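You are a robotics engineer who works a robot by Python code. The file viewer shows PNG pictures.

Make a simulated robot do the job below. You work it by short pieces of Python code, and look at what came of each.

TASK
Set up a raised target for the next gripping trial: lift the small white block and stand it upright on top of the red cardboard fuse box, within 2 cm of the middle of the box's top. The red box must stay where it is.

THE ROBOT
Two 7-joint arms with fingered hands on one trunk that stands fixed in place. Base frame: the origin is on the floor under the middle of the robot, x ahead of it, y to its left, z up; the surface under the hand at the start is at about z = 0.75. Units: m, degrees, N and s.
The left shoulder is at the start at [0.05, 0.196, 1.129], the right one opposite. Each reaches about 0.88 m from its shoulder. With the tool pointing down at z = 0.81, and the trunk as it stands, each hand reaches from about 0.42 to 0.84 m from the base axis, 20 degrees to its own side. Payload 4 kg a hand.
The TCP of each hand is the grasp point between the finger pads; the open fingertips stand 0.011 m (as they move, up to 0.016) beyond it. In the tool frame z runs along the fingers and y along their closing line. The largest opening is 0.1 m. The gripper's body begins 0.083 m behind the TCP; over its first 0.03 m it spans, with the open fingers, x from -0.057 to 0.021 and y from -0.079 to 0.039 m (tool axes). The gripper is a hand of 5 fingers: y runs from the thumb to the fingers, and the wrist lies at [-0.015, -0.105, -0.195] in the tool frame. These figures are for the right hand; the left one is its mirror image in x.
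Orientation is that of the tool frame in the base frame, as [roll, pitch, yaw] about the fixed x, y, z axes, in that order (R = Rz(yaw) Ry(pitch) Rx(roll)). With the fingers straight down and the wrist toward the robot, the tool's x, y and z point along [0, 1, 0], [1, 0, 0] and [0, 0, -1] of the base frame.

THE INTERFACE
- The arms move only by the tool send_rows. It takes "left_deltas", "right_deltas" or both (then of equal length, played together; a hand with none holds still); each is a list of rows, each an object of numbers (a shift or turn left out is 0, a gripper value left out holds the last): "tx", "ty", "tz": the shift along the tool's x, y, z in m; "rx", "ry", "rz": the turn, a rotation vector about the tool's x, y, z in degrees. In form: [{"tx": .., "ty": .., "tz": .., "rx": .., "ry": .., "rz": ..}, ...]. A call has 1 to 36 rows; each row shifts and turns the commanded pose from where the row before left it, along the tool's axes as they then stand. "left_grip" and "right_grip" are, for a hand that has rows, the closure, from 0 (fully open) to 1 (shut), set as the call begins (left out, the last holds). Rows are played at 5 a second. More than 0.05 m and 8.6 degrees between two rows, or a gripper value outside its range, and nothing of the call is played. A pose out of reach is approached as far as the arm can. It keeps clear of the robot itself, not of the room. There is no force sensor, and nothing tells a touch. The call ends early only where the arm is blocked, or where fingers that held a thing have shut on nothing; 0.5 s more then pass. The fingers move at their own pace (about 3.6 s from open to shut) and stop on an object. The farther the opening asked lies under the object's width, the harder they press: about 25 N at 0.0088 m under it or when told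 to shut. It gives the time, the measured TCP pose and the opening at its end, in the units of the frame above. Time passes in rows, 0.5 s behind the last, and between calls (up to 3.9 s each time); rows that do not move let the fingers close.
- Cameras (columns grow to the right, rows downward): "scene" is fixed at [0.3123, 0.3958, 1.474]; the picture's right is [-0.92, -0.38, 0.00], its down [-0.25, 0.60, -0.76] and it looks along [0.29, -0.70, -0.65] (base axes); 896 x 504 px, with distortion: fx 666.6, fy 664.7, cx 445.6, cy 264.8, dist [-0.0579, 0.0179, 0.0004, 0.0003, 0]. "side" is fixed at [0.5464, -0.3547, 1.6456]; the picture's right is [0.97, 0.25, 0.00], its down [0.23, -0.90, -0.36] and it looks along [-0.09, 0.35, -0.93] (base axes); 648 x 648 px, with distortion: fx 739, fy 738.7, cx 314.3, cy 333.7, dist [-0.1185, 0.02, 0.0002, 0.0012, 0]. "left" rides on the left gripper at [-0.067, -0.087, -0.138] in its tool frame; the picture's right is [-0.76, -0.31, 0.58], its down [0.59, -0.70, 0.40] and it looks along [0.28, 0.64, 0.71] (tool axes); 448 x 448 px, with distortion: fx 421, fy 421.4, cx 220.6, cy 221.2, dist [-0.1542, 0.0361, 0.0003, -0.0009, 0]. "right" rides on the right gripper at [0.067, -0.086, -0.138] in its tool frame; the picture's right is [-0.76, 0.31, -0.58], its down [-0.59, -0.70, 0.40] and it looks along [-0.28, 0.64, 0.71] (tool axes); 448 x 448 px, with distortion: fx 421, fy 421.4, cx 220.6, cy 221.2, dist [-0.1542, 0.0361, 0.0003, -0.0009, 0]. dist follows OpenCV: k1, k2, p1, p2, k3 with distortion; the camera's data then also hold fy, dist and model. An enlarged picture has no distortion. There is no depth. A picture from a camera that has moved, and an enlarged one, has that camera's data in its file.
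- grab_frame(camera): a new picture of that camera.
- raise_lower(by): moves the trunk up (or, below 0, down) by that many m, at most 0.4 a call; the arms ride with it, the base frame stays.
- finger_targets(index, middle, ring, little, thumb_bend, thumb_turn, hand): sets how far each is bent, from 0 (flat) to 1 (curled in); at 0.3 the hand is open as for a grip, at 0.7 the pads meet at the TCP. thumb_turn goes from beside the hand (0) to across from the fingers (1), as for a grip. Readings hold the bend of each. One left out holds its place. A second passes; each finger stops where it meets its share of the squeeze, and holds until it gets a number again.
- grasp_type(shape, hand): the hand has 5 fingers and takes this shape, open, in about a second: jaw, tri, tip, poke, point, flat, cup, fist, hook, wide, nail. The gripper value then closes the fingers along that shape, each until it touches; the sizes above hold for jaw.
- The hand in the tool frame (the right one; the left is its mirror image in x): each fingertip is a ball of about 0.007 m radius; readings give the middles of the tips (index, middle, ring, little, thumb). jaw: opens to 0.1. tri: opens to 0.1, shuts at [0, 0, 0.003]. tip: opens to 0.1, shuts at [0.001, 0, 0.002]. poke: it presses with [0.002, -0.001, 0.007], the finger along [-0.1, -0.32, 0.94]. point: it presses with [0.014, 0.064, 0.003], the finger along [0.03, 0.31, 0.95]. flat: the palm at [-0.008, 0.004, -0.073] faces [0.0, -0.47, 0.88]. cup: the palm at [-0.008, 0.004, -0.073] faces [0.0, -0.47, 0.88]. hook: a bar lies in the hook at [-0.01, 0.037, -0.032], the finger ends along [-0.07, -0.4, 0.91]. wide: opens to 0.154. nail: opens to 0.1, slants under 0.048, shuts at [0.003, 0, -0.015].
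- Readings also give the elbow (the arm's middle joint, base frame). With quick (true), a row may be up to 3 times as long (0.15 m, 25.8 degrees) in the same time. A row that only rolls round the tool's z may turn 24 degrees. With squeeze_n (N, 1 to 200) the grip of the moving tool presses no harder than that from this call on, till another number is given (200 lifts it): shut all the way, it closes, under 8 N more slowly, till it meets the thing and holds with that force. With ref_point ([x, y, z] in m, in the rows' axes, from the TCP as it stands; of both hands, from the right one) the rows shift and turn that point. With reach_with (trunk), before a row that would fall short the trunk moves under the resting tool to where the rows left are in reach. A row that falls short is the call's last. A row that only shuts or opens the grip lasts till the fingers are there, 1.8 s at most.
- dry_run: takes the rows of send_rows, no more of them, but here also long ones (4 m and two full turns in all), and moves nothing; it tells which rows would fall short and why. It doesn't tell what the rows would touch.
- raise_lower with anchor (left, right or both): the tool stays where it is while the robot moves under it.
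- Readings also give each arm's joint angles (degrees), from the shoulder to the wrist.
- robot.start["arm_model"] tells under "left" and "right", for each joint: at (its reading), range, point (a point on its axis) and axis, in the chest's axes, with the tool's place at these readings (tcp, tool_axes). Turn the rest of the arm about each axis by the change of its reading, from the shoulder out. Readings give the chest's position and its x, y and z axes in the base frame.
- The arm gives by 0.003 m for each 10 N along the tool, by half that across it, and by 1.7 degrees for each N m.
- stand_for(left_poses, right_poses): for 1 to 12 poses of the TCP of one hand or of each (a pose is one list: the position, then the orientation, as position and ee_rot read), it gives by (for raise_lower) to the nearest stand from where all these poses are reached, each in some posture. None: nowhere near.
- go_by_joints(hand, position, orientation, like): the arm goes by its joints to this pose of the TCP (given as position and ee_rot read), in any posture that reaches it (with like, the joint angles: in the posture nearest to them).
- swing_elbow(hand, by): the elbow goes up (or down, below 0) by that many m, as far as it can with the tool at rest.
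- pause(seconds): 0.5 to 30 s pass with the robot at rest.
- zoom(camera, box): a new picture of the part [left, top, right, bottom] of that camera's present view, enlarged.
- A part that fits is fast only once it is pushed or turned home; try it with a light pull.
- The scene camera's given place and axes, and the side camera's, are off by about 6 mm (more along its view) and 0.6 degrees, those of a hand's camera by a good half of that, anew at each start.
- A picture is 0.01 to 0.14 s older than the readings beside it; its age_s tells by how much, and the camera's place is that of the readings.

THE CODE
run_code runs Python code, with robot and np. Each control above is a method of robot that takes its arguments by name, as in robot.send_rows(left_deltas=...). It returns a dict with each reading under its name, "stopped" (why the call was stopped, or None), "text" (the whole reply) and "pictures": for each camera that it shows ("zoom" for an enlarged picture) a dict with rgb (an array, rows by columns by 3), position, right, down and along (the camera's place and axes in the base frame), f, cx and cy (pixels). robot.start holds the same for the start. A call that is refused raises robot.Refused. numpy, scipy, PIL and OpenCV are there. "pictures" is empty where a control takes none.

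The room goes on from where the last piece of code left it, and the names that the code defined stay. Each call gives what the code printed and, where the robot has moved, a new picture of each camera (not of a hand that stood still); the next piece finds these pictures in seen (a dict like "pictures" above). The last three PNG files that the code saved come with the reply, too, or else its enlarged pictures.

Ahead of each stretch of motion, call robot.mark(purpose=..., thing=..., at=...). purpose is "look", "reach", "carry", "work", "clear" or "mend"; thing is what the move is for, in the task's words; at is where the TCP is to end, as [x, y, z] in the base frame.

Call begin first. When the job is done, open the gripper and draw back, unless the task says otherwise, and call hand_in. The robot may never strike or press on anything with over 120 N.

Request:
begin()

```text
The code runs in /workdir/runs/start0.
clock: 0.0
left_position: [0.6045, 0.1584, 1.0156]
left_ee_rot: [-179.9, 0.1, 90.0]
left_finger_gap: 0.0998
left_shape: jaw
left_bend: [0.3, 0.3, 0.3, 0.3, 0.3, 0.98]
left_fingertips: [[-0.0067, 0.0539, 0.0001], [0.0114, 0.0567, 0.0042], [0.0277, 0.0577, 0.0001], [0.0427, 0.0532, -0.0204], [0.0001, -0.0577, 0.0028]]
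left_joint angles: [59.3, 13.8, -16.2, 103.7, 19.3, -115.1, 20.7]
left_elbow: [0.3365, 0.2702, 0.9515]
right_position: [0.5096, -0.3634, 1.0789]
right_ee_rot: [180.0, 0.0, 90.1]
right_finger_gap: 0.1001
right_shape: jaw
right_bend: [0.3, 0.3, 0.3, 0.3, 0.3, 0.98]
right_fingertips: [[0.0066, 0.0551, 0.0003], [-0.0109, 0.0569, 0.0034], [-0.0273, 0.0569, -0.0005], [-0.0422, 0.0534, -0.0214], [0.0006, -0.058, 0.003]]
right_joint angles: [63.1, 66.0, -21.9, 111.6, 69.1, -98.2, 28.8]
right_elbow: [0.1905, -0.5057, 1.0711]
trunk travel left (down, up): [-0.328, 0.419]
chest position: [0.0297, -0.0003, 1.1313]
chest axes: [[0.9948, 0.0, -0.1014], [0.0001, 1.0, 0.0001], [0.1014, -0.0001, 0.9948]]
at 0 s; pictures: scene, right, left, side
```

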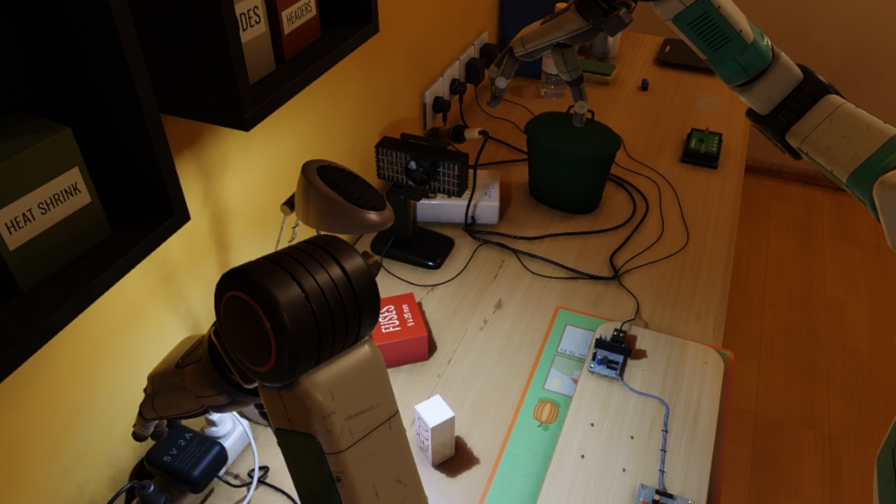

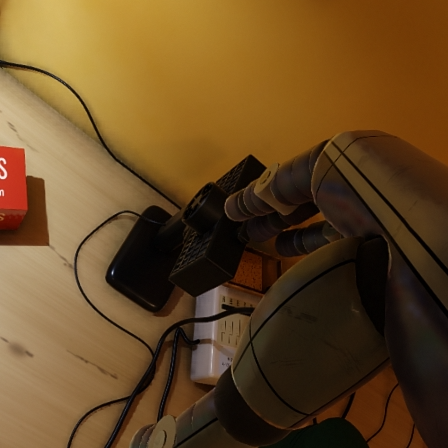

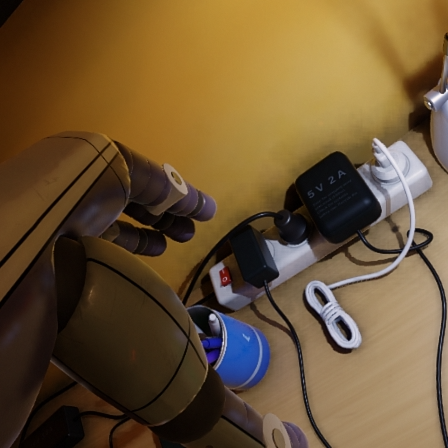

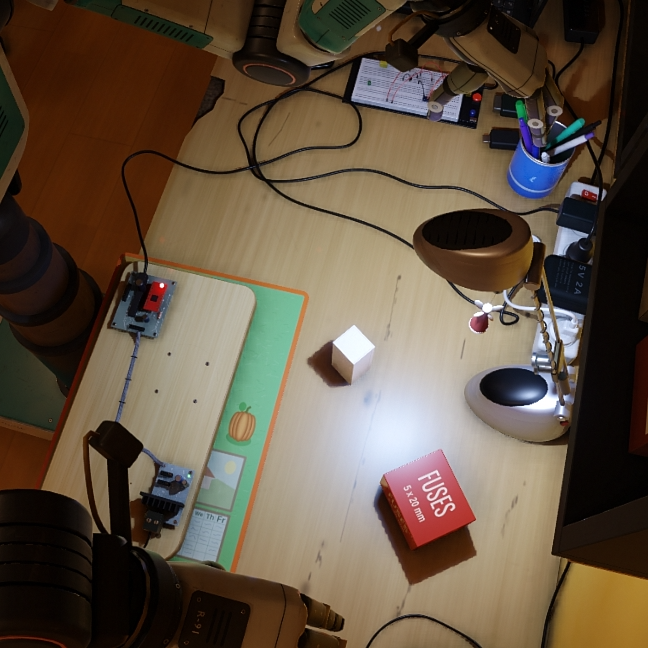

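```python
from PIL import Image
import cv2
print(robot.start.keys())
for k,v in robot.start['pictures'].items():
    print(k,{a:b for a,b in v.items() if a!='rgb'})
print(robot.start['arm_model'])
z1=robot.zoom(camera='side',box=[298,300,406,408])['pictures']['zoom']
z2=robot.zoom(camera='scene',box=[390,385,480,475])['pictures']['zoom']
z3=robot.zoom(camera='side',box=[365,435,495,565])['pictures']['zoom']
for n,z in (('z1',z1),('z2',z2),('z3',z3)):
    print({a:b for a,b in z.items() if a!='rgb'},z['rgb'].shape)
    Image.fromarray(z['rgb']).save(n+'.png')
```

```text
dict_keys(['stopped', 'text', 'clock', 'left_position', 'left_ee_rot', 'left_finger_gap', 'left_shape', 'left_bend', 'left_fingertips', 'left_joint angles', 'left_elbow', 'right_position', 'right_ee_rot', 'right_finger_gap', 'right_shape', 'right_bend', 'right_fingertips', 'right_joint angles', 'right_elbow', 'trunk travel left (down, up)', 'chest position', 'chest axes', 'pictures', 'arm_model'])
scene {'position': array([0.3123, 0.3958, 1.474 ]), 'right': array([-0.924 , -0.3825,  0.    ]), 'down': array([-0.2491,  0.6019, -0.7587]), 'along': array([ 0.2902, -0.701 , -0.6514]), 'f': 666.6, 'cx': 445.6, 'cy': 264.8, 'fy': 664.7, 'dist': array([-0.0579,  0.0179,  0.0004,  0.0003,  0.    ]), 'model': 'radial', 'age_s': 0.089}
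right {'position': array([ 0.4212, -0.2966,  1.2147]), 'right': array([ 0.3074, -0.7572,  0.5764]), 'down': array([-0.7035, -0.5887, -0.3981]), 'along': array([ 0.6408, -0.2832, -0.7136]), 'f': 421.0, 'cx': 220.6, 'cy': 221.2, 'fy': 421.4, 'dist': array([-0.1542,  0.0361,  0.0003, -0.0009,  0.    ]), 'model': 'radial', 'age_s': 0.031}
left {'position': array([0.5185, 0.0912, 1.1506]), 'right': array([-0.3067, -0.7574, -0.5765]), 'down': array([-0.7046,  0.5879, -0.3975]), 'along': array([ 0.6399,  0.2842, -0.7139]), 'f': 421.0, 'cx': 220.6, 'cy': 221.2, 'fy': 421.4, 'dist': array([-0.1542,  0.0361,  0.0003, -0.0009,  0.    ]), 'model': 'radial', 'age_s': 0.03}
side {'position': array([ 0.5464, -0.3547,  1.6456]), 'right': array([0.9693, 0.2458, 0.    ]), 'down': array([ 0.2293, -0.9041, -0.3607]), 'along': array([-0.0887,  0.3496, -0.9327]), 'f': 739.0, 'cx': 314.3, 'cy': 333.7, 'fy': 738.7, 'dist': array([-0.1185,  0.02  ,  0.0002,  0.0012,  0.    ]), 'model': 'radial', 'age_s': 0.109}
{'left': {'at': [59.33, 13.81, -16.21, 103.67, 19.29, -115.09, 20.68], 'range': [[-66.0, 170.0], [-23.0, 147.0], [-147.0, 147.0], [2.0, 144.0], [-164.0, 164.0], [-115.0, 115.0], [-172.0, 172.0]], 'point': [[0.0195, 0.1253, 0.0003], [0.0195, 0.1963, 0.0002], [0.1055, 0.2209, -0.0507], [0.3228, 0.2699, -0.1456], [0.3853, 0.2426, -0.0646], [0.4573, 0.1738, 0.1264], [0.4946, 0.1738, 0.0861]], 'axis': [[0.0, -1.0, 0.0001], [0.5098, 0.0001, 0.8603], [-0.8355, -0.2386, 0.4951], [0.0549, -0.9325, -0.3568], [-0.3339, 0.3197, -0.8867], [-0.259, -0.9356, -0.2397], [-0.6792, 0.0, 0.734]], 'slides': [False, False, False, False, False, False, False], 'tcp': [0.5815, 0.1588, -0.0569], 'tool_axes': [[-0.0002, 1.0, -0.0001], [0.9949, 0.0002, 0.1007], [0.1007, -0.0001, -0.9949]]}, 'right': {'at': [63.08, 66.03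, -21.86, 111.61, 69.1, -98.22, 28.79], 'range': [[-66.0, 170.0], [-23.0, 147.0], [-147.0, 147.0], [2.0, 144.0], [-164.0, 164.0], [-115.0, 115.0], [-172.0, 172.0]], 'point': [[0.0195, -0.1251, 0.0003], [0.0195, -0.1961, 0.0003], [0.0568, -0.2902, -0.0186], [0.1658, -0.5051, -0.0422], [0.2388, -0.4809, 0.0305], [0.3549, -0.3781, 0.18], [0.3923, -0.3781, 0.1396]], 'axis': [[0.0, -1.0, 0.0001], [-0.4523, -0.0001, -0.8919], [0.3623, -0.9138, -0.1836], [-0.5879, -0.3769, 0.7157], [0.539, 0.4772, 0.6941], [0.3538, -0.8761, 0.3276], [0.6795, 0.0001, -0.7336]], 'slides': [False, False, False, False, False, False, False], 'tcp': [0.4793, -0.3631, -0.0033], 'tool_axes': [[-0.0005, 1.0, -0.0003], [0.9949, 0.0005, 0.1012], [0.1012, -0.0003, -0.9949]]}}
{'position': array([ 0.5464, -0.3547,  1.6456]), 'right': array([0.9693, 0.2458, 0.    ]), 'down': array([ 0.2293, -0.9041, -0.3607]), 'along': array([-0.0887,  0.3496, -0.9327]), 'f': 4422.5, 'cx': 97.7, 'cy': 201.8, 'age_s': 0.109} (648, 648, 3)
{'position': array([0.3123, 0.3958, 1.474 ]), 'right': array([-0.924 , -0.3825,  0.    ]), 'down': array([-0.2491,  0.6019, -0.7587]), 'along': array([ 0.2902, -0.701 , -0.6514]), 'f': 3692.6, 'cx': 507.3, 'cy': -669.1, 'age_s': 0.089} (506, 896, 3)
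{'position': array([ 0.5464, -0.3547,  1.6456]), 'right': array([0.9693, 0.2458, 0.    ]), 'down': array([ 0.2293, -0.9041, -0.3607]), 'along': array([-0.0887,  0.3496, -0.9327]), 'f': 3573.1, 'cx': -243.3, 'cy': -491.2, 'age_s': 0.109} (648, 648, 3)
at 0 s; pictures: z1.png, z2.png, z3.png
```

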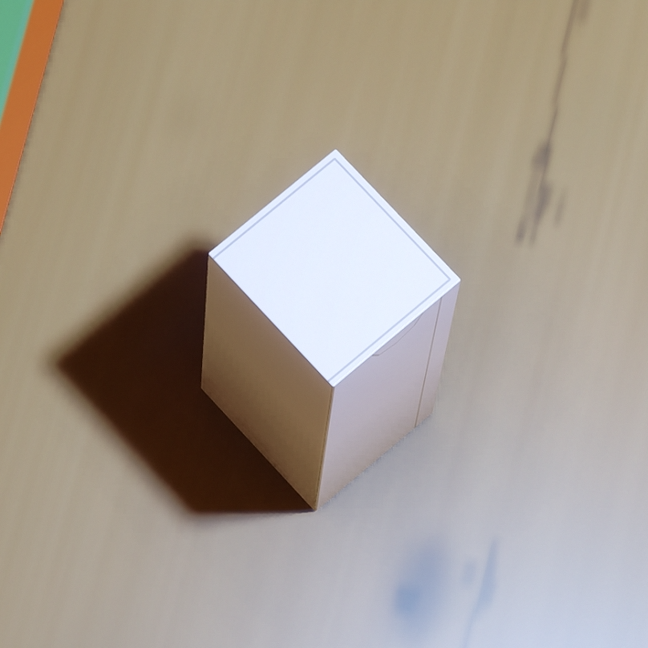

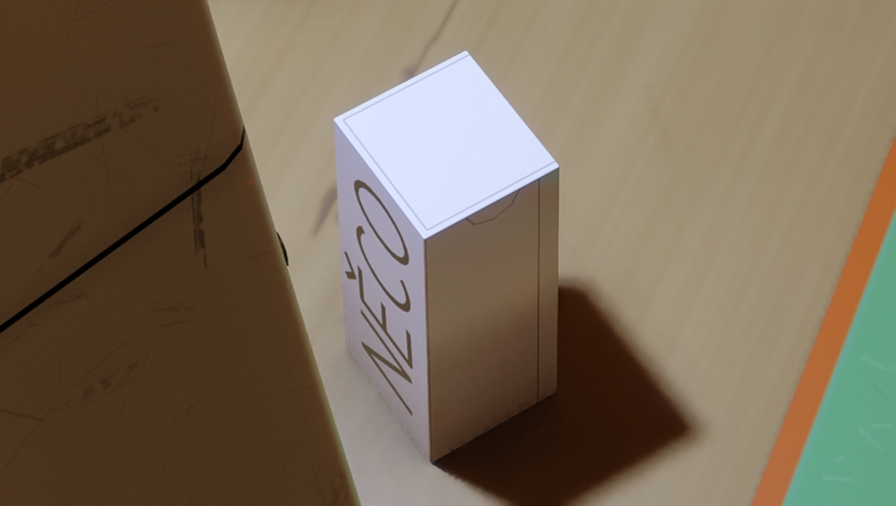

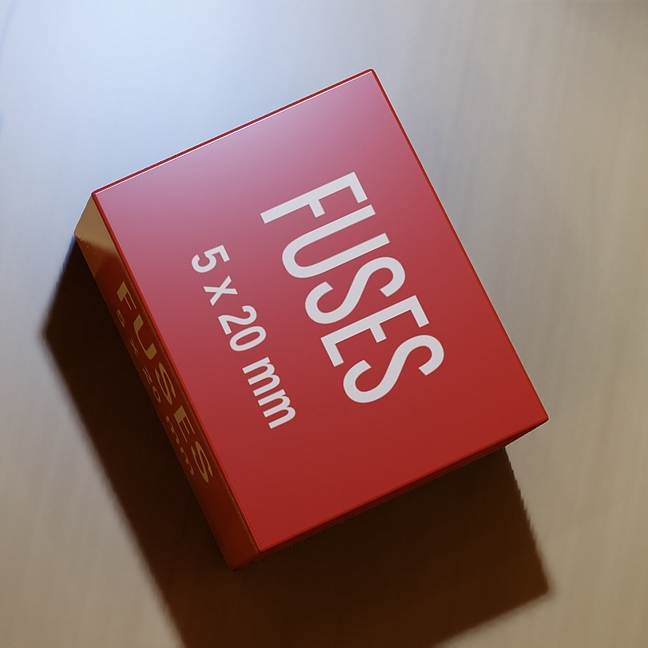

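```python
S=robot.start['pictures']
def ray(c,uv):
    u,v=uv
    if 'dist' in c and c['dist'] is not None:
        K=np.array([[c['f'],0,c['cx']],[0,c.get('fy',c['f']),c['cy']],[0,0,1]])
        x,y=cv2.undistortPoints(np.array([[[u,v]]],float),K,np.array(c['dist'])).ravel()
    else:
        x,y=(u-c['cx'])/c['f'],(v-c['cy'])/c['f']
    d=x*np.array(c['right'])+y*np.array(c['down'])+np.array(c['along'])
    return np.array(c['position']),d/np.linalg.norm(d)
def onz(c,uv,z):
    o,d=ray(c,uv); return o+d*(z-o[2])/d[2]
def tri(*a):
    A=np.zeros((3,3));b=np.zeros(3);rs=[ray(c,uv) for c,uv in a]
    for o,d in rs:
        M=np.eye(3)-np.outer(d,d);A+=M;b+=M@o
    p=np.linalg.solve(A,b)
    return p,[round(float(np.linalg.norm(np.cross(p-o,d))),4) for o,d in rs]
def proj(c,p):
    q=np.array(p)-c['position']; x,y,z=q@c['right'],q@c['down'],q@c['along']
    x/=z;y/=z
    if 'dist' in c:
        k1,k2,p1,p2,k3=c['dist'];r=x*x+y*y;s=1+k1*r+k2*r*r
        x,y=x*s+2*p1*x*y+p2*(r+2*x*x),y*s+p1*(r+2*y*y)+2*p2*x*y
    return np.array([c['f']*x+c['cx'],c.get('fy',c['f'])*y+c['cy']])
np.set_printoptions(precision=4,suppress=True)
side_top=[(336,149),(461,280),(333,387),(208,254)]
sc_top=[(425,239),(334,120),(466,51),(559,166)]
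for a,b in zip(side_top,sc_top): print(tri((z1,a),(z2,b)))
print('bottom',tri((z1,(201,387)),(z2,(556,392))), tri((z1,(433,416)),(z2,(349,354))))
for uv in [(201,387),(317,511),(433,416)]: print(onz(z1,uv,.75))
for uv in [(556,392),(432,462),(349,354)]: print(onz(z2,uv,.75))
z4=robot.zoom(camera='scene',box=[350,280,460,380])['pictures']['zoom']
z5=robot.zoom(camera='scene',box=[250,130,480,280])['pictures']['zoom']
z6=robot.zoom(camera='side',box=[390,190,640,450])['pictures']['zoom']
for n,z in (('z4',z4),('z5',z5),('z6',z6)):
    Image.fromarray(z['rgb']).save(n+'.png')
```

```text
(array([ 0.5087, -0.0253,  0.8246]), [0.0032, 0.0032])
(array([ 0.5392, -0.0463,  0.8242]), [0.003, 0.003])
(array([ 0.5198, -0.0742,  0.8245]), [0.0029, 0.0029])
(array([ 0.4894, -0.0533,  0.8247]), [0.0029, 0.0029])
bottom (array([ 0.4894, -0.0527,  0.7411]), [0.0032, 0.0032]) (array([ 0.5389, -0.0459,  0.7375]), [0.0038, 0.0038])
[ 0.4931 -0.0547  0.75  ]
[ 0.5234 -0.0755  0.75  ]
[ 0.5425 -0.0489  0.75  ]
[ 0.4842 -0.0481  0.75  ]
[ 0.503 -0.021  0.75 ]
[ 0.5314 -0.0393  0.75  ]
at 0 s; pictures: z4.png, z5.png, z6.png
```

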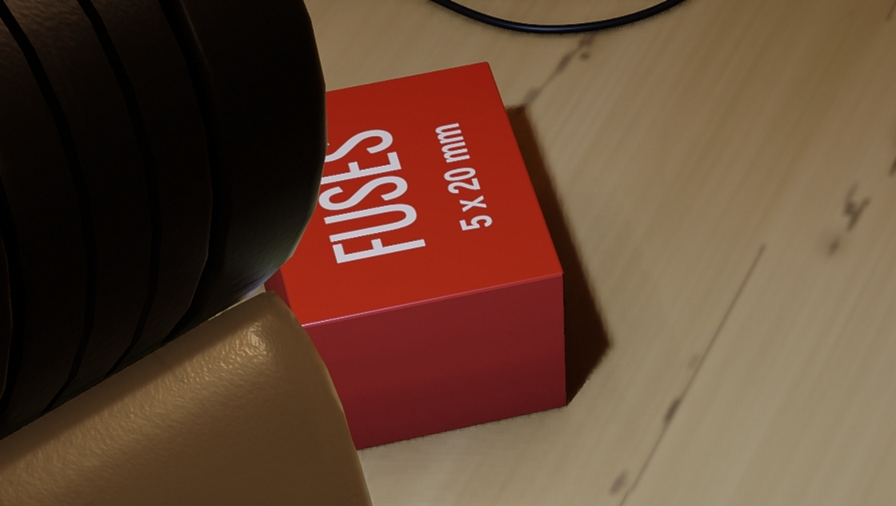

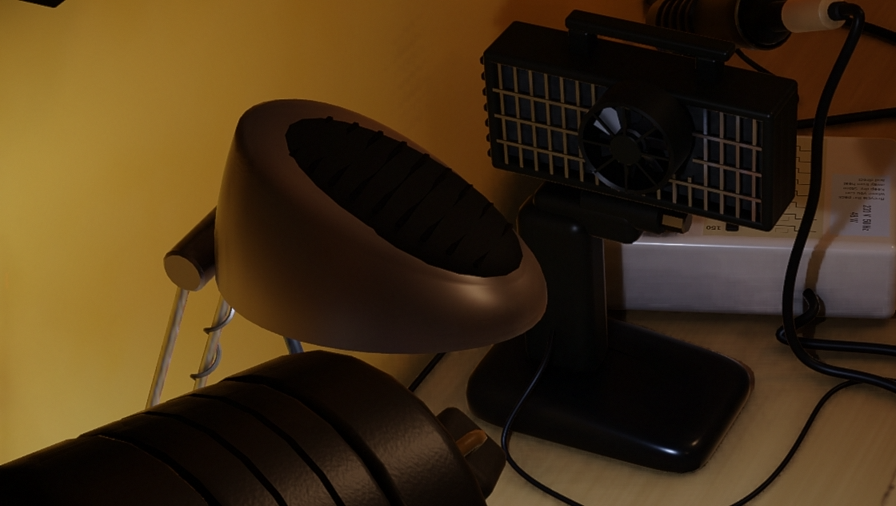

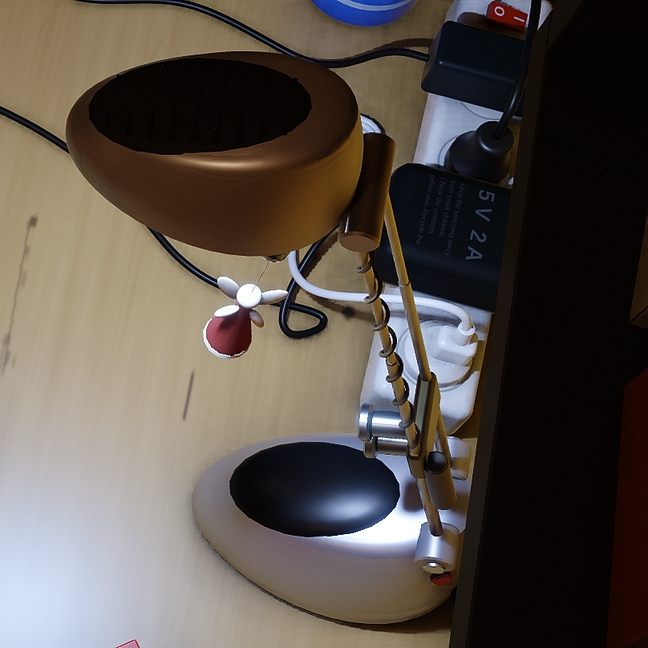

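```python
print('box',tri((z3,(93,193)),(z4,(563,272))),tri((z3,(260,552)),(z4,(488,62))))
print('boxbot',tri((z3,(74,237)),(z4,(567,405))))
print('F',tri((z3,(263,213)),(z4,(425,248))), tri((z3,(355,171)),(z4,(337,263))))
for z in (0.79,0.795,0.80):
    c=np.array([onz(z3,uv,z) for uv in [(93,193),(373,68),(549,419),(260,552)]]);print(z,c,c.mean(0))
print('lamp tip',tri((z6,(66,135)),(z5,(548,295))))
print('lamp black tip',tri((z6,(89,115)),(z5,(522,262))))
print('lamp black rear',tri((z6,(312,103)),(z5,(290,130))))
print('lamp hinge',tri((z6,(380,140)),(z5,(183,272))))
print('shelf corner', tri((S['side'],(552,554)),(S['scene'],(247,131))))
print('box in right', tri((S['right'],(24,149)),(z3,(549,419))), tri((S['right'],(27,208)),(z3,(260,552)),(z4,(488,62))))
print('fan', tri((S['right'],(251,154)),(z5,(515,22))),tri((S['right'],(168,278)),(z5,(768,118))))
z7=robot.zoom(camera='right',box=[0,130,120,250])['pictures']['zoom']
Image.fromarray(z7['rgb']).save('z7.png')
def br(im,g=0.5): return (255*(im/255.)**g).astype(np.uint8)
Image.fromarray(br(S['scene']['rgb'])).resize((1792,1008),Image.LANCZOS).save('sc.png')
Image.fromarray(br(S['side']['rgb'],0.6)).resize((1296,1296),Image.LANCZOS).save('sd.png')
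```

```text
box (array([ 0.5832, -0.1864,  0.7963]), [0.0027, 0.0027]) (array([ 0.6381, -0.257 ,  0.7953]), [0.0025, 0.0025])
boxbot (array([ 0.5834, -0.1872,  0.74  ]), [0.0028, 0.0028])
F (array([ 0.6231, -0.181 ,  0.7953]), [0.0029, 0.0029]) (array([ 0.6426, -0.1659,  0.796 ]), [0.0026, 0.0026])
0.79 [[ 0.5861 -0.1842  0.79  ]
 [ 0.6453 -0.138   0.79  ]
 [ 0.7006 -0.2096  0.79  ]
 [ 0.641  -0.2556  0.79  ]] [ 0.6432 -0.1968  0.79  ]
0.795 [[ 0.5858 -0.1852  0.795 ]
 [ 0.6448 -0.1393  0.795 ]
 [ 0.6997 -0.2104  0.795 ]
 [ 0.6405 -0.2562  0.795 ]] [ 0.6427 -0.1978  0.795 ]
0.8 [[ 0.5856 -0.1862  0.8   ]
 [ 0.6442 -0.1406  0.8   ]
 [ 0.6988 -0.2113  0.8   ]
 [ 0.6399 -0.2567  0.8   ]] [ 0.6421 -0.1987  0.8   ]
lamp tip (array([ 0.552 , -0.0515,  1.1002]), [0.0021, 0.0021])
lamp black tip (array([ 0.5579, -0.0486,  1.1119]), [0.0021, 0.0021])
lamp black rear (array([ 0.6252, -0.0441,  1.1415]), [0.0021, 0.0021])
lamp hinge (array([ 0.6567, -0.0256,  1.097 ]), [0.0026, 0.0026])
shelf corner (array([ 0.779 , -0.2299,  1.0371]), [0.0639, 0.0639])
box in right (array([ 0.6989, -0.2114,  0.7997]), [0.0002, 0.0002]) (array([ 0.639 , -0.2563,  0.7979]), [0.0032, 0.0011, 0.0042])
fan (array([ 0.7413, -0.3972,  0.9637]), [0.0001, 0.0001]) (array([ 0.6013, -0.386 ,  0.9426]), [0.0136, 0.0136])
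at 0 s; pictures: z7.png, sc.png, sd.png
```

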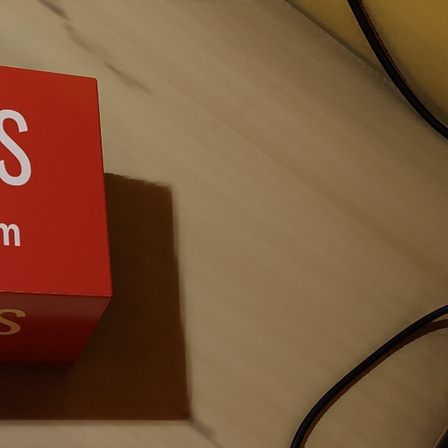

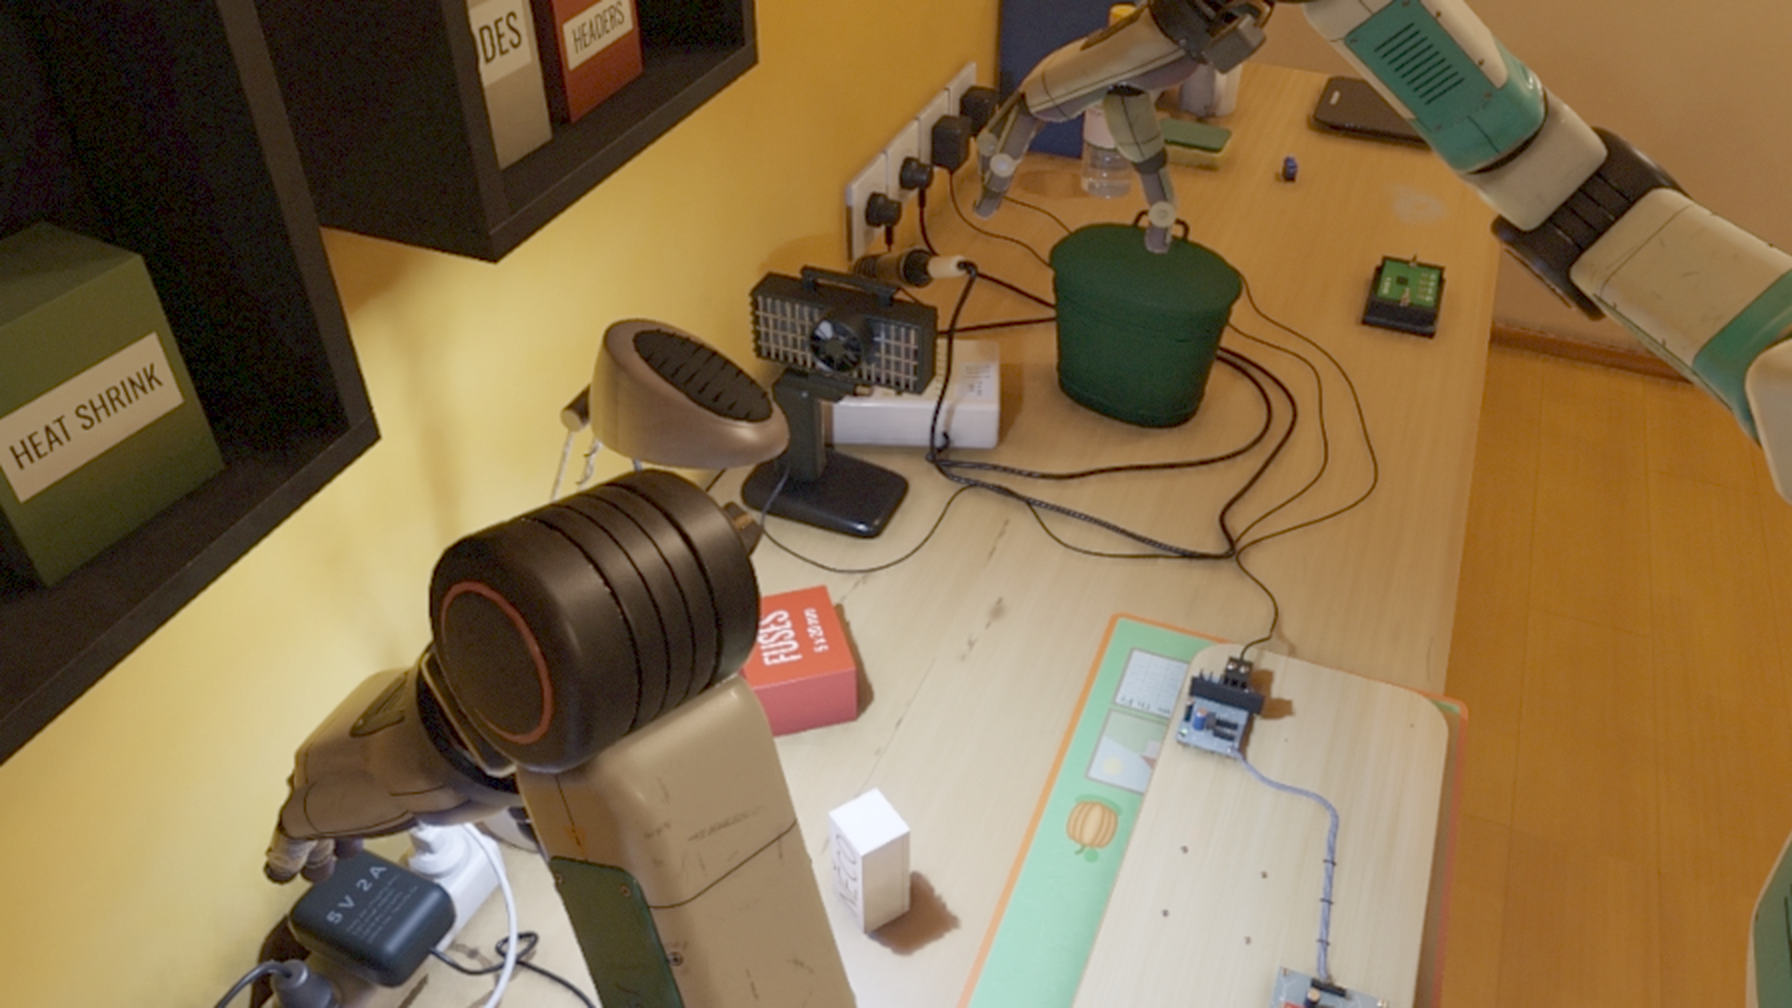

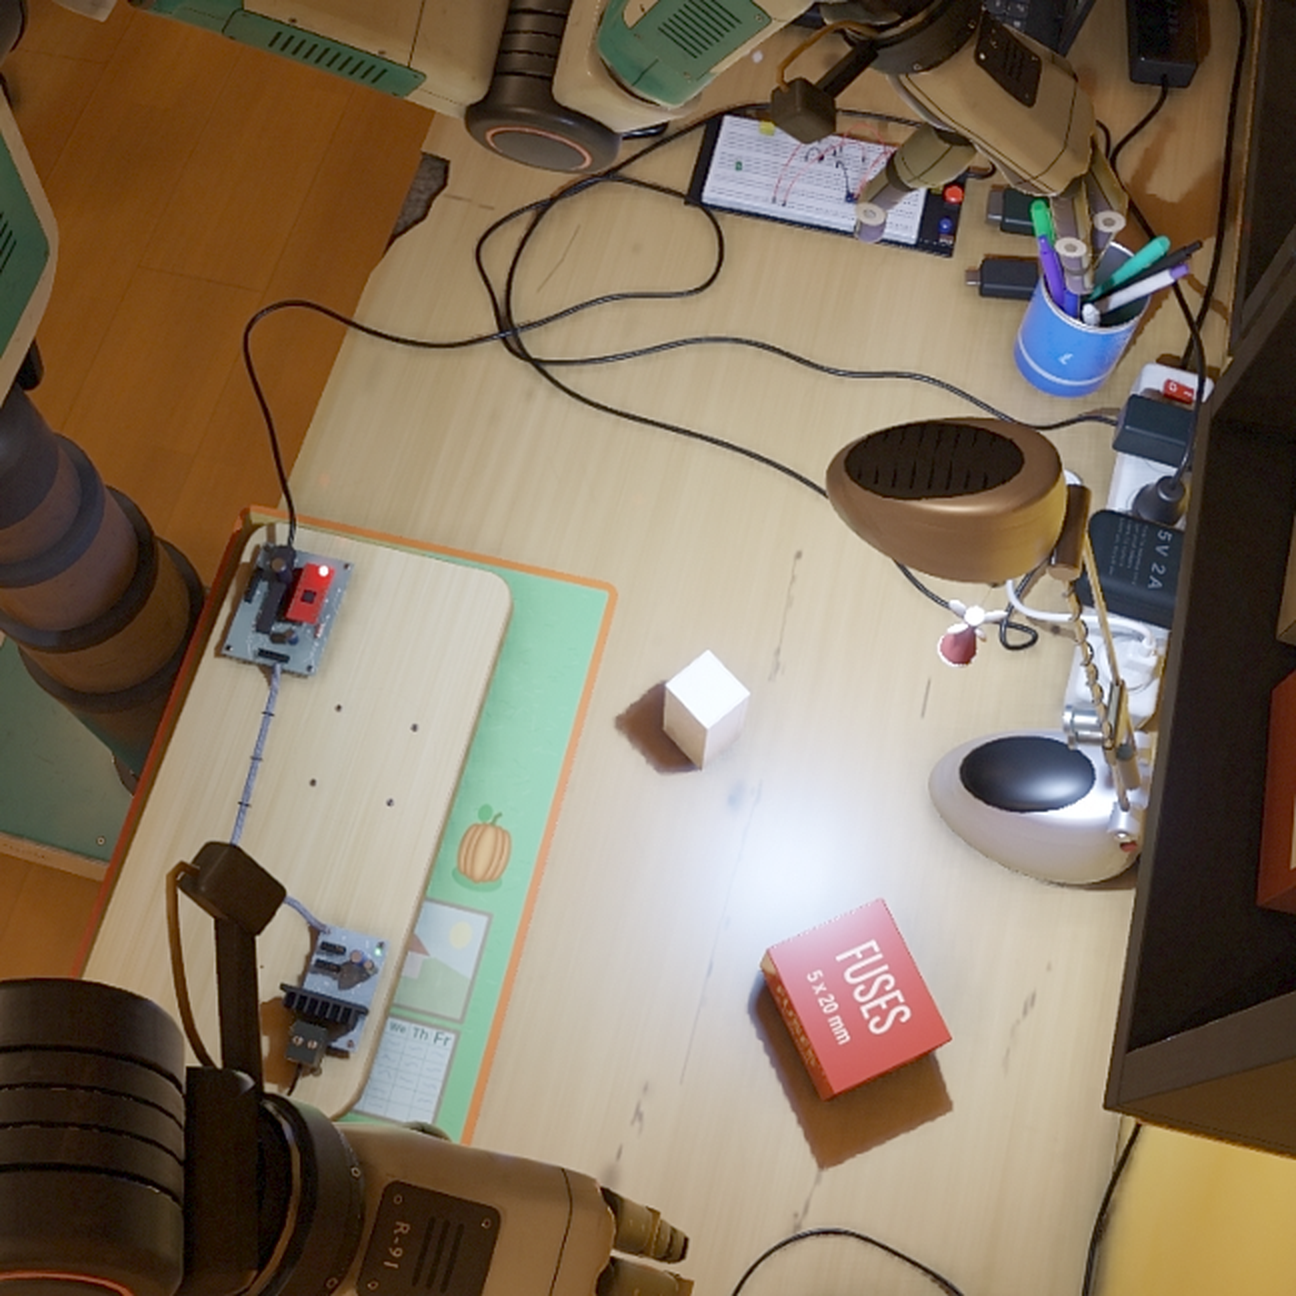

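```python
from scipy.spatial.transform import Rotation as Ro, Slerp
print('shelf corner', tri((S['side'],(552,554)),(S['scene'],(379,31))))
def Rof(e): return Ro.from_euler('xyz',e,degrees=True)
def Rd(a): return Rof([180,0,90+a])
def rows_from(p0,R0,poses):
    rows=[];p=np.array(p0,float);R=R0
    for q,Q in poses:
        t=R.inv().apply(np.array(q)-p); r=(R.inv()*Q).as_rotvec(degrees=True)
        rows.append(dict(zip(['tx','ty','tz','rx','ry','rz'],map(float,[*t,*r]))))
        p=np.array(q,float);R=Q
    return rows
from math import comb
def bez(P,R0,R1,n,rot_span=(0,1),ease=True):
    P=np.array(P,float);k=len(P)-1
    tt=np.linspace(0,1,400)
    C=sum(comb(k,i)*((1-tt)**(k-i)*tt**i)[:,None]*P[i] for i in range(k+1))
    L=np.r_[0,np.cumsum(np.linalg.norm(np.diff(C,axis=0),axis=1))];L/=L[-1]
    sl=Slerp([0,1],Ro.concatenate([R0,R1]));out=[]
    for i in range(1,n+1):
        s=i/n
        if ease: s=0.25*s+0.75*(3*s*s-2*s**3)
        q=np.array([np.interp(s,L,C[:,j]) for j in range(3)])
        out.append((q,sl(np.clip((s-rot_span[0])/(rot_span[1]-rot_span[0]),0,1))))
    return out
st=robot.start
p0=np.array(st['right_position']);R0=Rof(st['right_ee_rot'])
blk=np.array([0.5143,-0.0498]);A=55.4
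pre=np.array([*blk,0.868])
path=bez([p0,[0.505,-0.16,0.93],pre],R0,Rd(A),16)
rows=rows_from(p0,R0,path)
print(max(np.linalg.norm([r['tx'],r['ty'],r['tz']]) for r in rows))
more=[([*blk,0.803],Rd(A)),([*blk,0.885],Rd(A)),([0.641,-0.198,0.885],Rd(38)),([0.641,-0.198,0.858],Rd(38)),([0.641,-0.198,0.92],Rd(38)),([0.53,-0.26,0.98],Rd(25))]
print(robot.dry_run(right_deltas=rows_from(p0,R0,path+more))['text'])
```

```text
shelf corner (array([ 0.6802, -0.2855,  1.1767]), [0.001, 0.001])
0.03236750743800081
every row is in reach
right fingertips at the last pose, as now bent (base frame): [[0.575, -0.231, 0.98], [0.584, -0.246, 0.976], [0.591, -0.261, 0.98], [0.594, -0.276, 1.001], [0.475, -0.284, 0.977]]
at 0 s; pictures: scene, side
```

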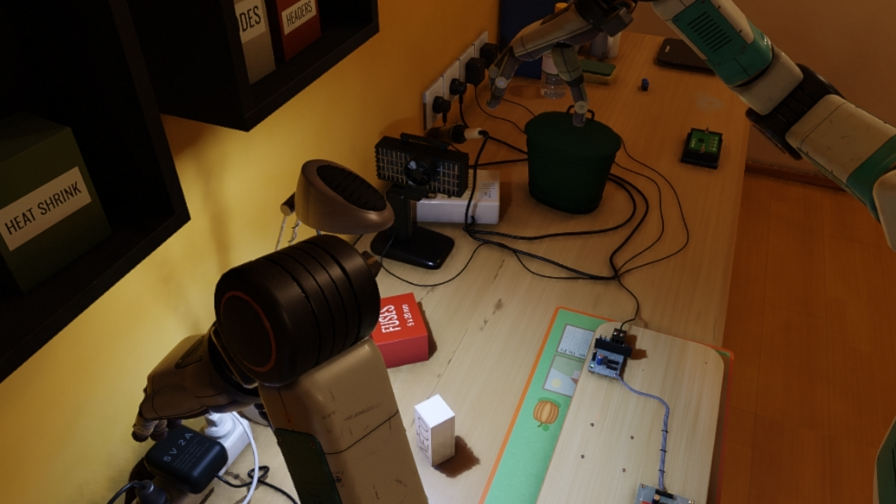

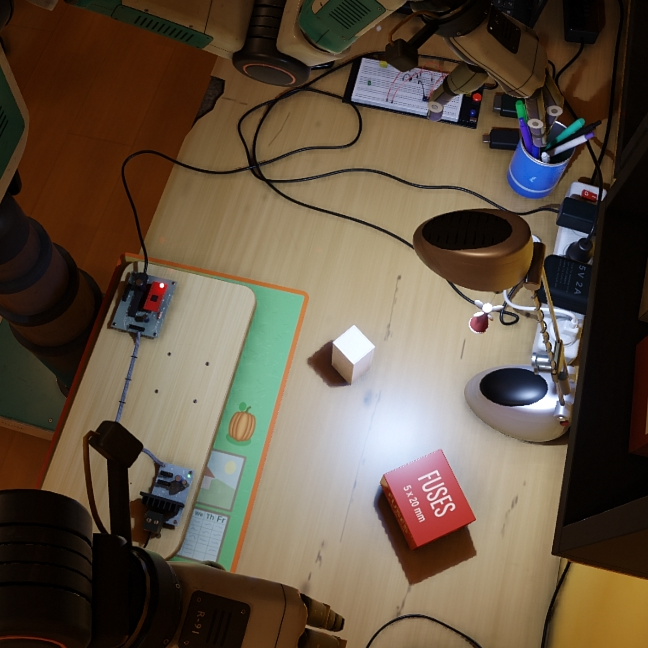

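```python
robot.mark(purpose='reach',thing='small white block',at=[*map(float,blk),0.803])
r=robot.grasp_type(shape='tri',hand='right')
print(r['text'])
r=robot.send_rows(right_deltas=rows)
print(r['text'])
cur=path[-1]
```

```text
clock: 0.9
left_position: [0.6045, 0.1583, 1.0156]
left_ee_rot: [-179.9, 0.1, 90.0]
left_finger_gap: 0.0998
left_shape: jaw
left_bend: [0.3, 0.3, 0.3, 0.3, 0.3, 0.98]
left_fingertips: [[-0.0067, 0.0539, 0.0001], [0.0114, 0.0567, 0.0042], [0.0277, 0.0577, 0.0001], [0.0427, 0.0532, -0.0204], [0.0001, -0.0577, 0.0028]]
left_joint angles: [59.3, 13.8, -16.2, 103.7, 19.3, -115.1, 20.7]
left_elbow: [0.3365, 0.2702, 0.9515]
right_position: [0.5096, -0.3634, 1.0789]
right_ee_rot: [180.0, 0.0, 90.1]
right_finger_gap: 0.0996
right_shape: tri
right_bend: [0.31, 0.3, 0.9, 0.91, 0.29, 0.98]
right_fingertips: [[0.0092, 0.0548, -0.0001], [-0.0087, 0.0573, 0.0041], [-0.0241, -0.015, -0.0346], [-0.0349, -0.0144, -0.0414], [0.0006, -0.058, 0.003]]
right_joint angles: [63.1, 66.0, -21.9, 111.6, 69.1, -98.2, 28.8]
right_elbow: [0.1905, -0.5057, 1.0711]
trunk travel left (down, up): [-0.328, 0.419]
chest position: [0.0297, -0.0003, 1.1313]
chest axes: [[0.9948, 0.0, -0.1014], [0.0001, 1.0, 0.0001], [0.1014, -0.0001, 0.9948]]
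clock: 4.7
left_position: [0.6042, 0.1587, 1.0155]
left_ee_rot: [-179.9, 0.1, 90.0]
left_finger_gap: 0.0998
left_shape: jaw
left_bend: [0.3, 0.3, 0.3, 0.3, 0.3, 0.98]
left_fingertips: [[-0.0067, 0.0539, 0.0001], [0.0114, 0.0567, 0.0042], [0.0277, 0.0577, 0.0001], [0.0427, 0.0532, -0.0204], [0.0001, -0.0577, 0.0028]]
left_joint angles: [59.3, 13.8, -16.2, 103.7, 19.3, -115.1, 20.7]
left_elbow: [0.3365, 0.2702, 0.9515]
right_position: [0.5127, -0.0496, 0.8678]
right_ee_rot: [-179.8, 0.1, 145.3]
right_finger_gap: 0.0996
right_shape: tri
right_bend: [0.31, 0.3, 0.93, 0.95, 0.29, 0.98]
right_fingertips: [[0.0092, 0.0548, -0.0001], [-0.0087, 0.0573, 0.0041], [-0.0239, -0.0164, -0.0407], [-0.0328, -0.0157, -0.0482], [0.0006, -0.058, 0.003]]
right_joint angles: [52.7, 34.7, -45.6, 111.2, 60.4, -78.1, 0.9]
right_elbow: [0.2798, -0.3754, 0.9425]
right joints allow a turn about the tool's z of: [150.0, -180.0]
trunk travel left (down, up): [-0.328, 0.419]
chest position: [0.0297, -0.0003, 1.1313]
chest axes: [[0.9948, 0.0, -0.1014], [0.0001, 1.0, 0.0001], [0.1014, -0.0001, 0.9948]]
at 5 s; pictures: scene, right, side
```

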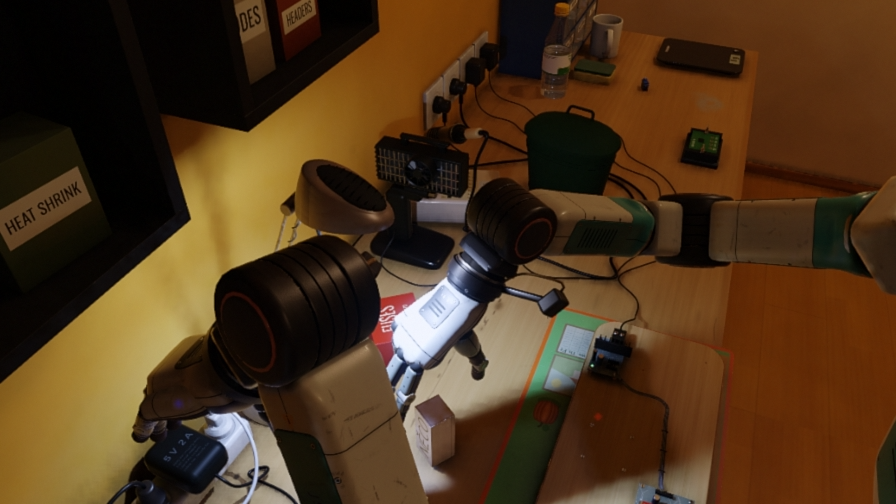

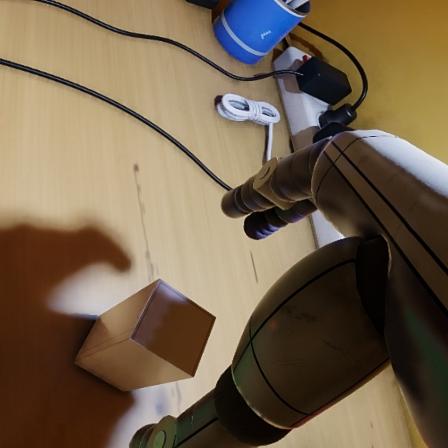

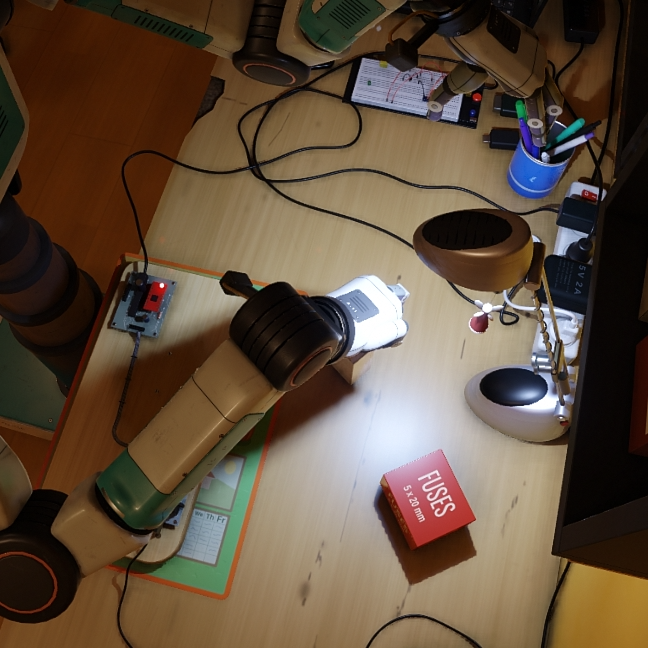

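```python
h1=robot.zoom(camera='right',box=[65,255,225,415])['pictures']['zoom']
Image.fromarray(br(h1['rgb'],.7)).resize((896,896),Image.LANCZOS).save('h1.png')
top=np.array([tri((z1,a),(z2,b))[0] for a,b in zip(side_top,sc_top)])
for p in top: print(p,proj(h1,p)*2, proj(h1,[p[0],p[1],.74])*2)
s1=robot.zoom(camera='scene',box=[360,300,560,470])['pictures']['zoom']
im=br(s1['rgb'],.6).copy()
P=np.array(r['right_position']);Q=Rof(r['right_ee_rot'])
for t in r['right_fingertips']:
    u=proj(s1,P+Q.apply(t));cv2.circle(im,tuple(int(x) for x in u),3,(0,255,0),-1)
Image.fromarray(im).save('s1.png')
```

```text
[ 0.5087 -0.0253  0.8246] [504.551  108.6654] [186.4189 319.6812]
[ 0.5392 -0.0463  0.8242] [801.3256 313.3263] [432.7594 471.6424]
[ 0.5198 -0.0742  0.8245] [679.4895 633.3538] [307.2935 730.7957]
[ 0.4894 -0.0533  0.8247] [340.827  423.8731] [ 34.3186 576.8064]
at 5 s; pictures: h1.png, s1.png
```

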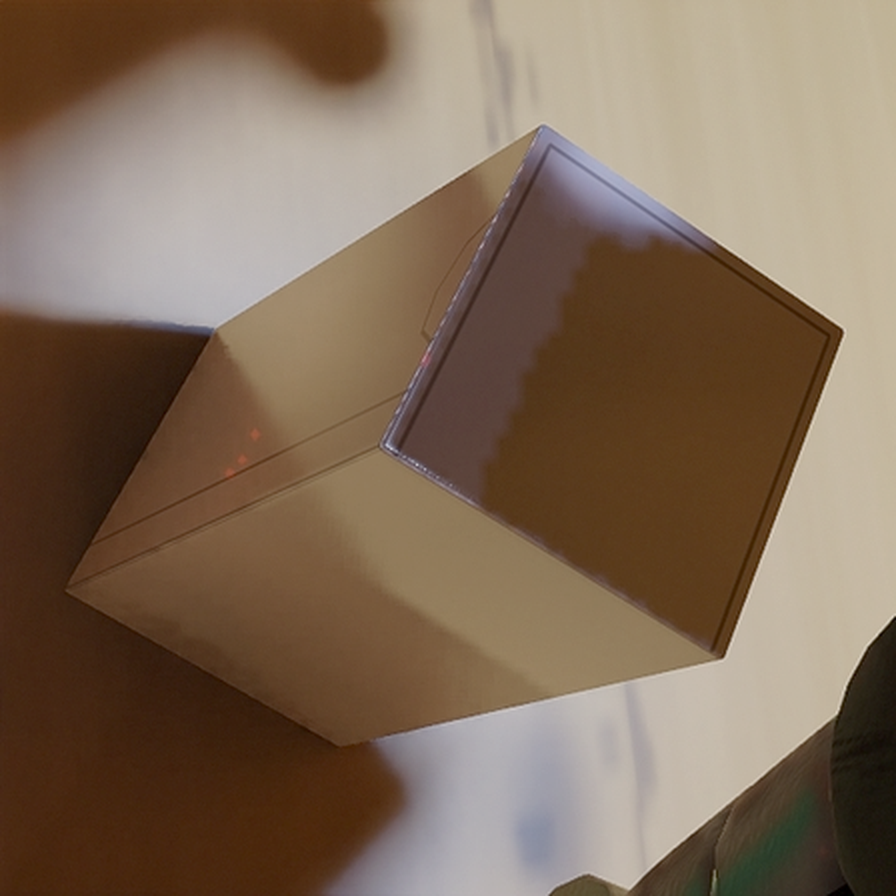

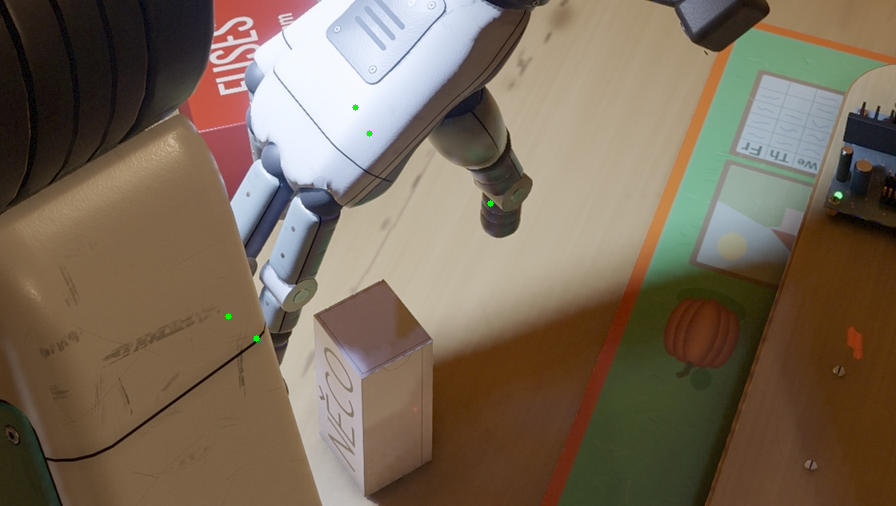

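```python
def tips(r,h):
    P=np.array(r[h+'_position']);Q=Rof(r[h+'_ee_rot']);return [P+Q.apply(t) for t in r[h+'_fingertips']]
def ov(c,pts,name,sc=1,g=.55,rad=.007):
    im=br(c['rgb'],g);im=cv2.resize(im,None,fx=sc,fy=sc,interpolation=cv2.INTER_CUBIC)
    for p in pts:
        u=proj(c,p)*sc;d=(np.array(p)-c['position'])@c['along']
        print(name,u,c['f']*rad/d*sc)
        cv2.circle(im,tuple(int(x) for x in u),int(c['f']*rad/d*sc),(0,255,0),1)
    Image.fromarray(im).save(name+'.png')
h2=robot.zoom(camera='right',box=[200,160,300,260])['pictures']['zoom'];ov(h2,tips(r,'right')[:2],'h2',2)
s2=robot.zoom(camera='scene',box=[440,330,520,400])['pictures']['zoom'];ov(s2,tips(r,'right')[4:],'s2')
d2=robot.zoom(camera='side',box=[415,30,585,200])['pictures']['zoom'];ov(d2,tips(r,'left'),'d2',1.5)
rpre=r
```

```text
h2 [327.4148 337.7643] 128.00418960385238
h2 [529.0613 529.4386] 122.2297958907931
s2 [407.8624 279.7896] 42.30888209980356
d2 [685.2672 615.3421] 36.88007387368698
d2 [706.5406 555.4056] 36.401107550813684
d2 [729.4448 475.2034] 36.31491732602583
d2 [748.7988 337.2068] 36.96326094494581
d2 [111.4793 476.547 ] 36.179446236491216
at 5 s; pictures: h2.png, s2.png, d2.png
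```

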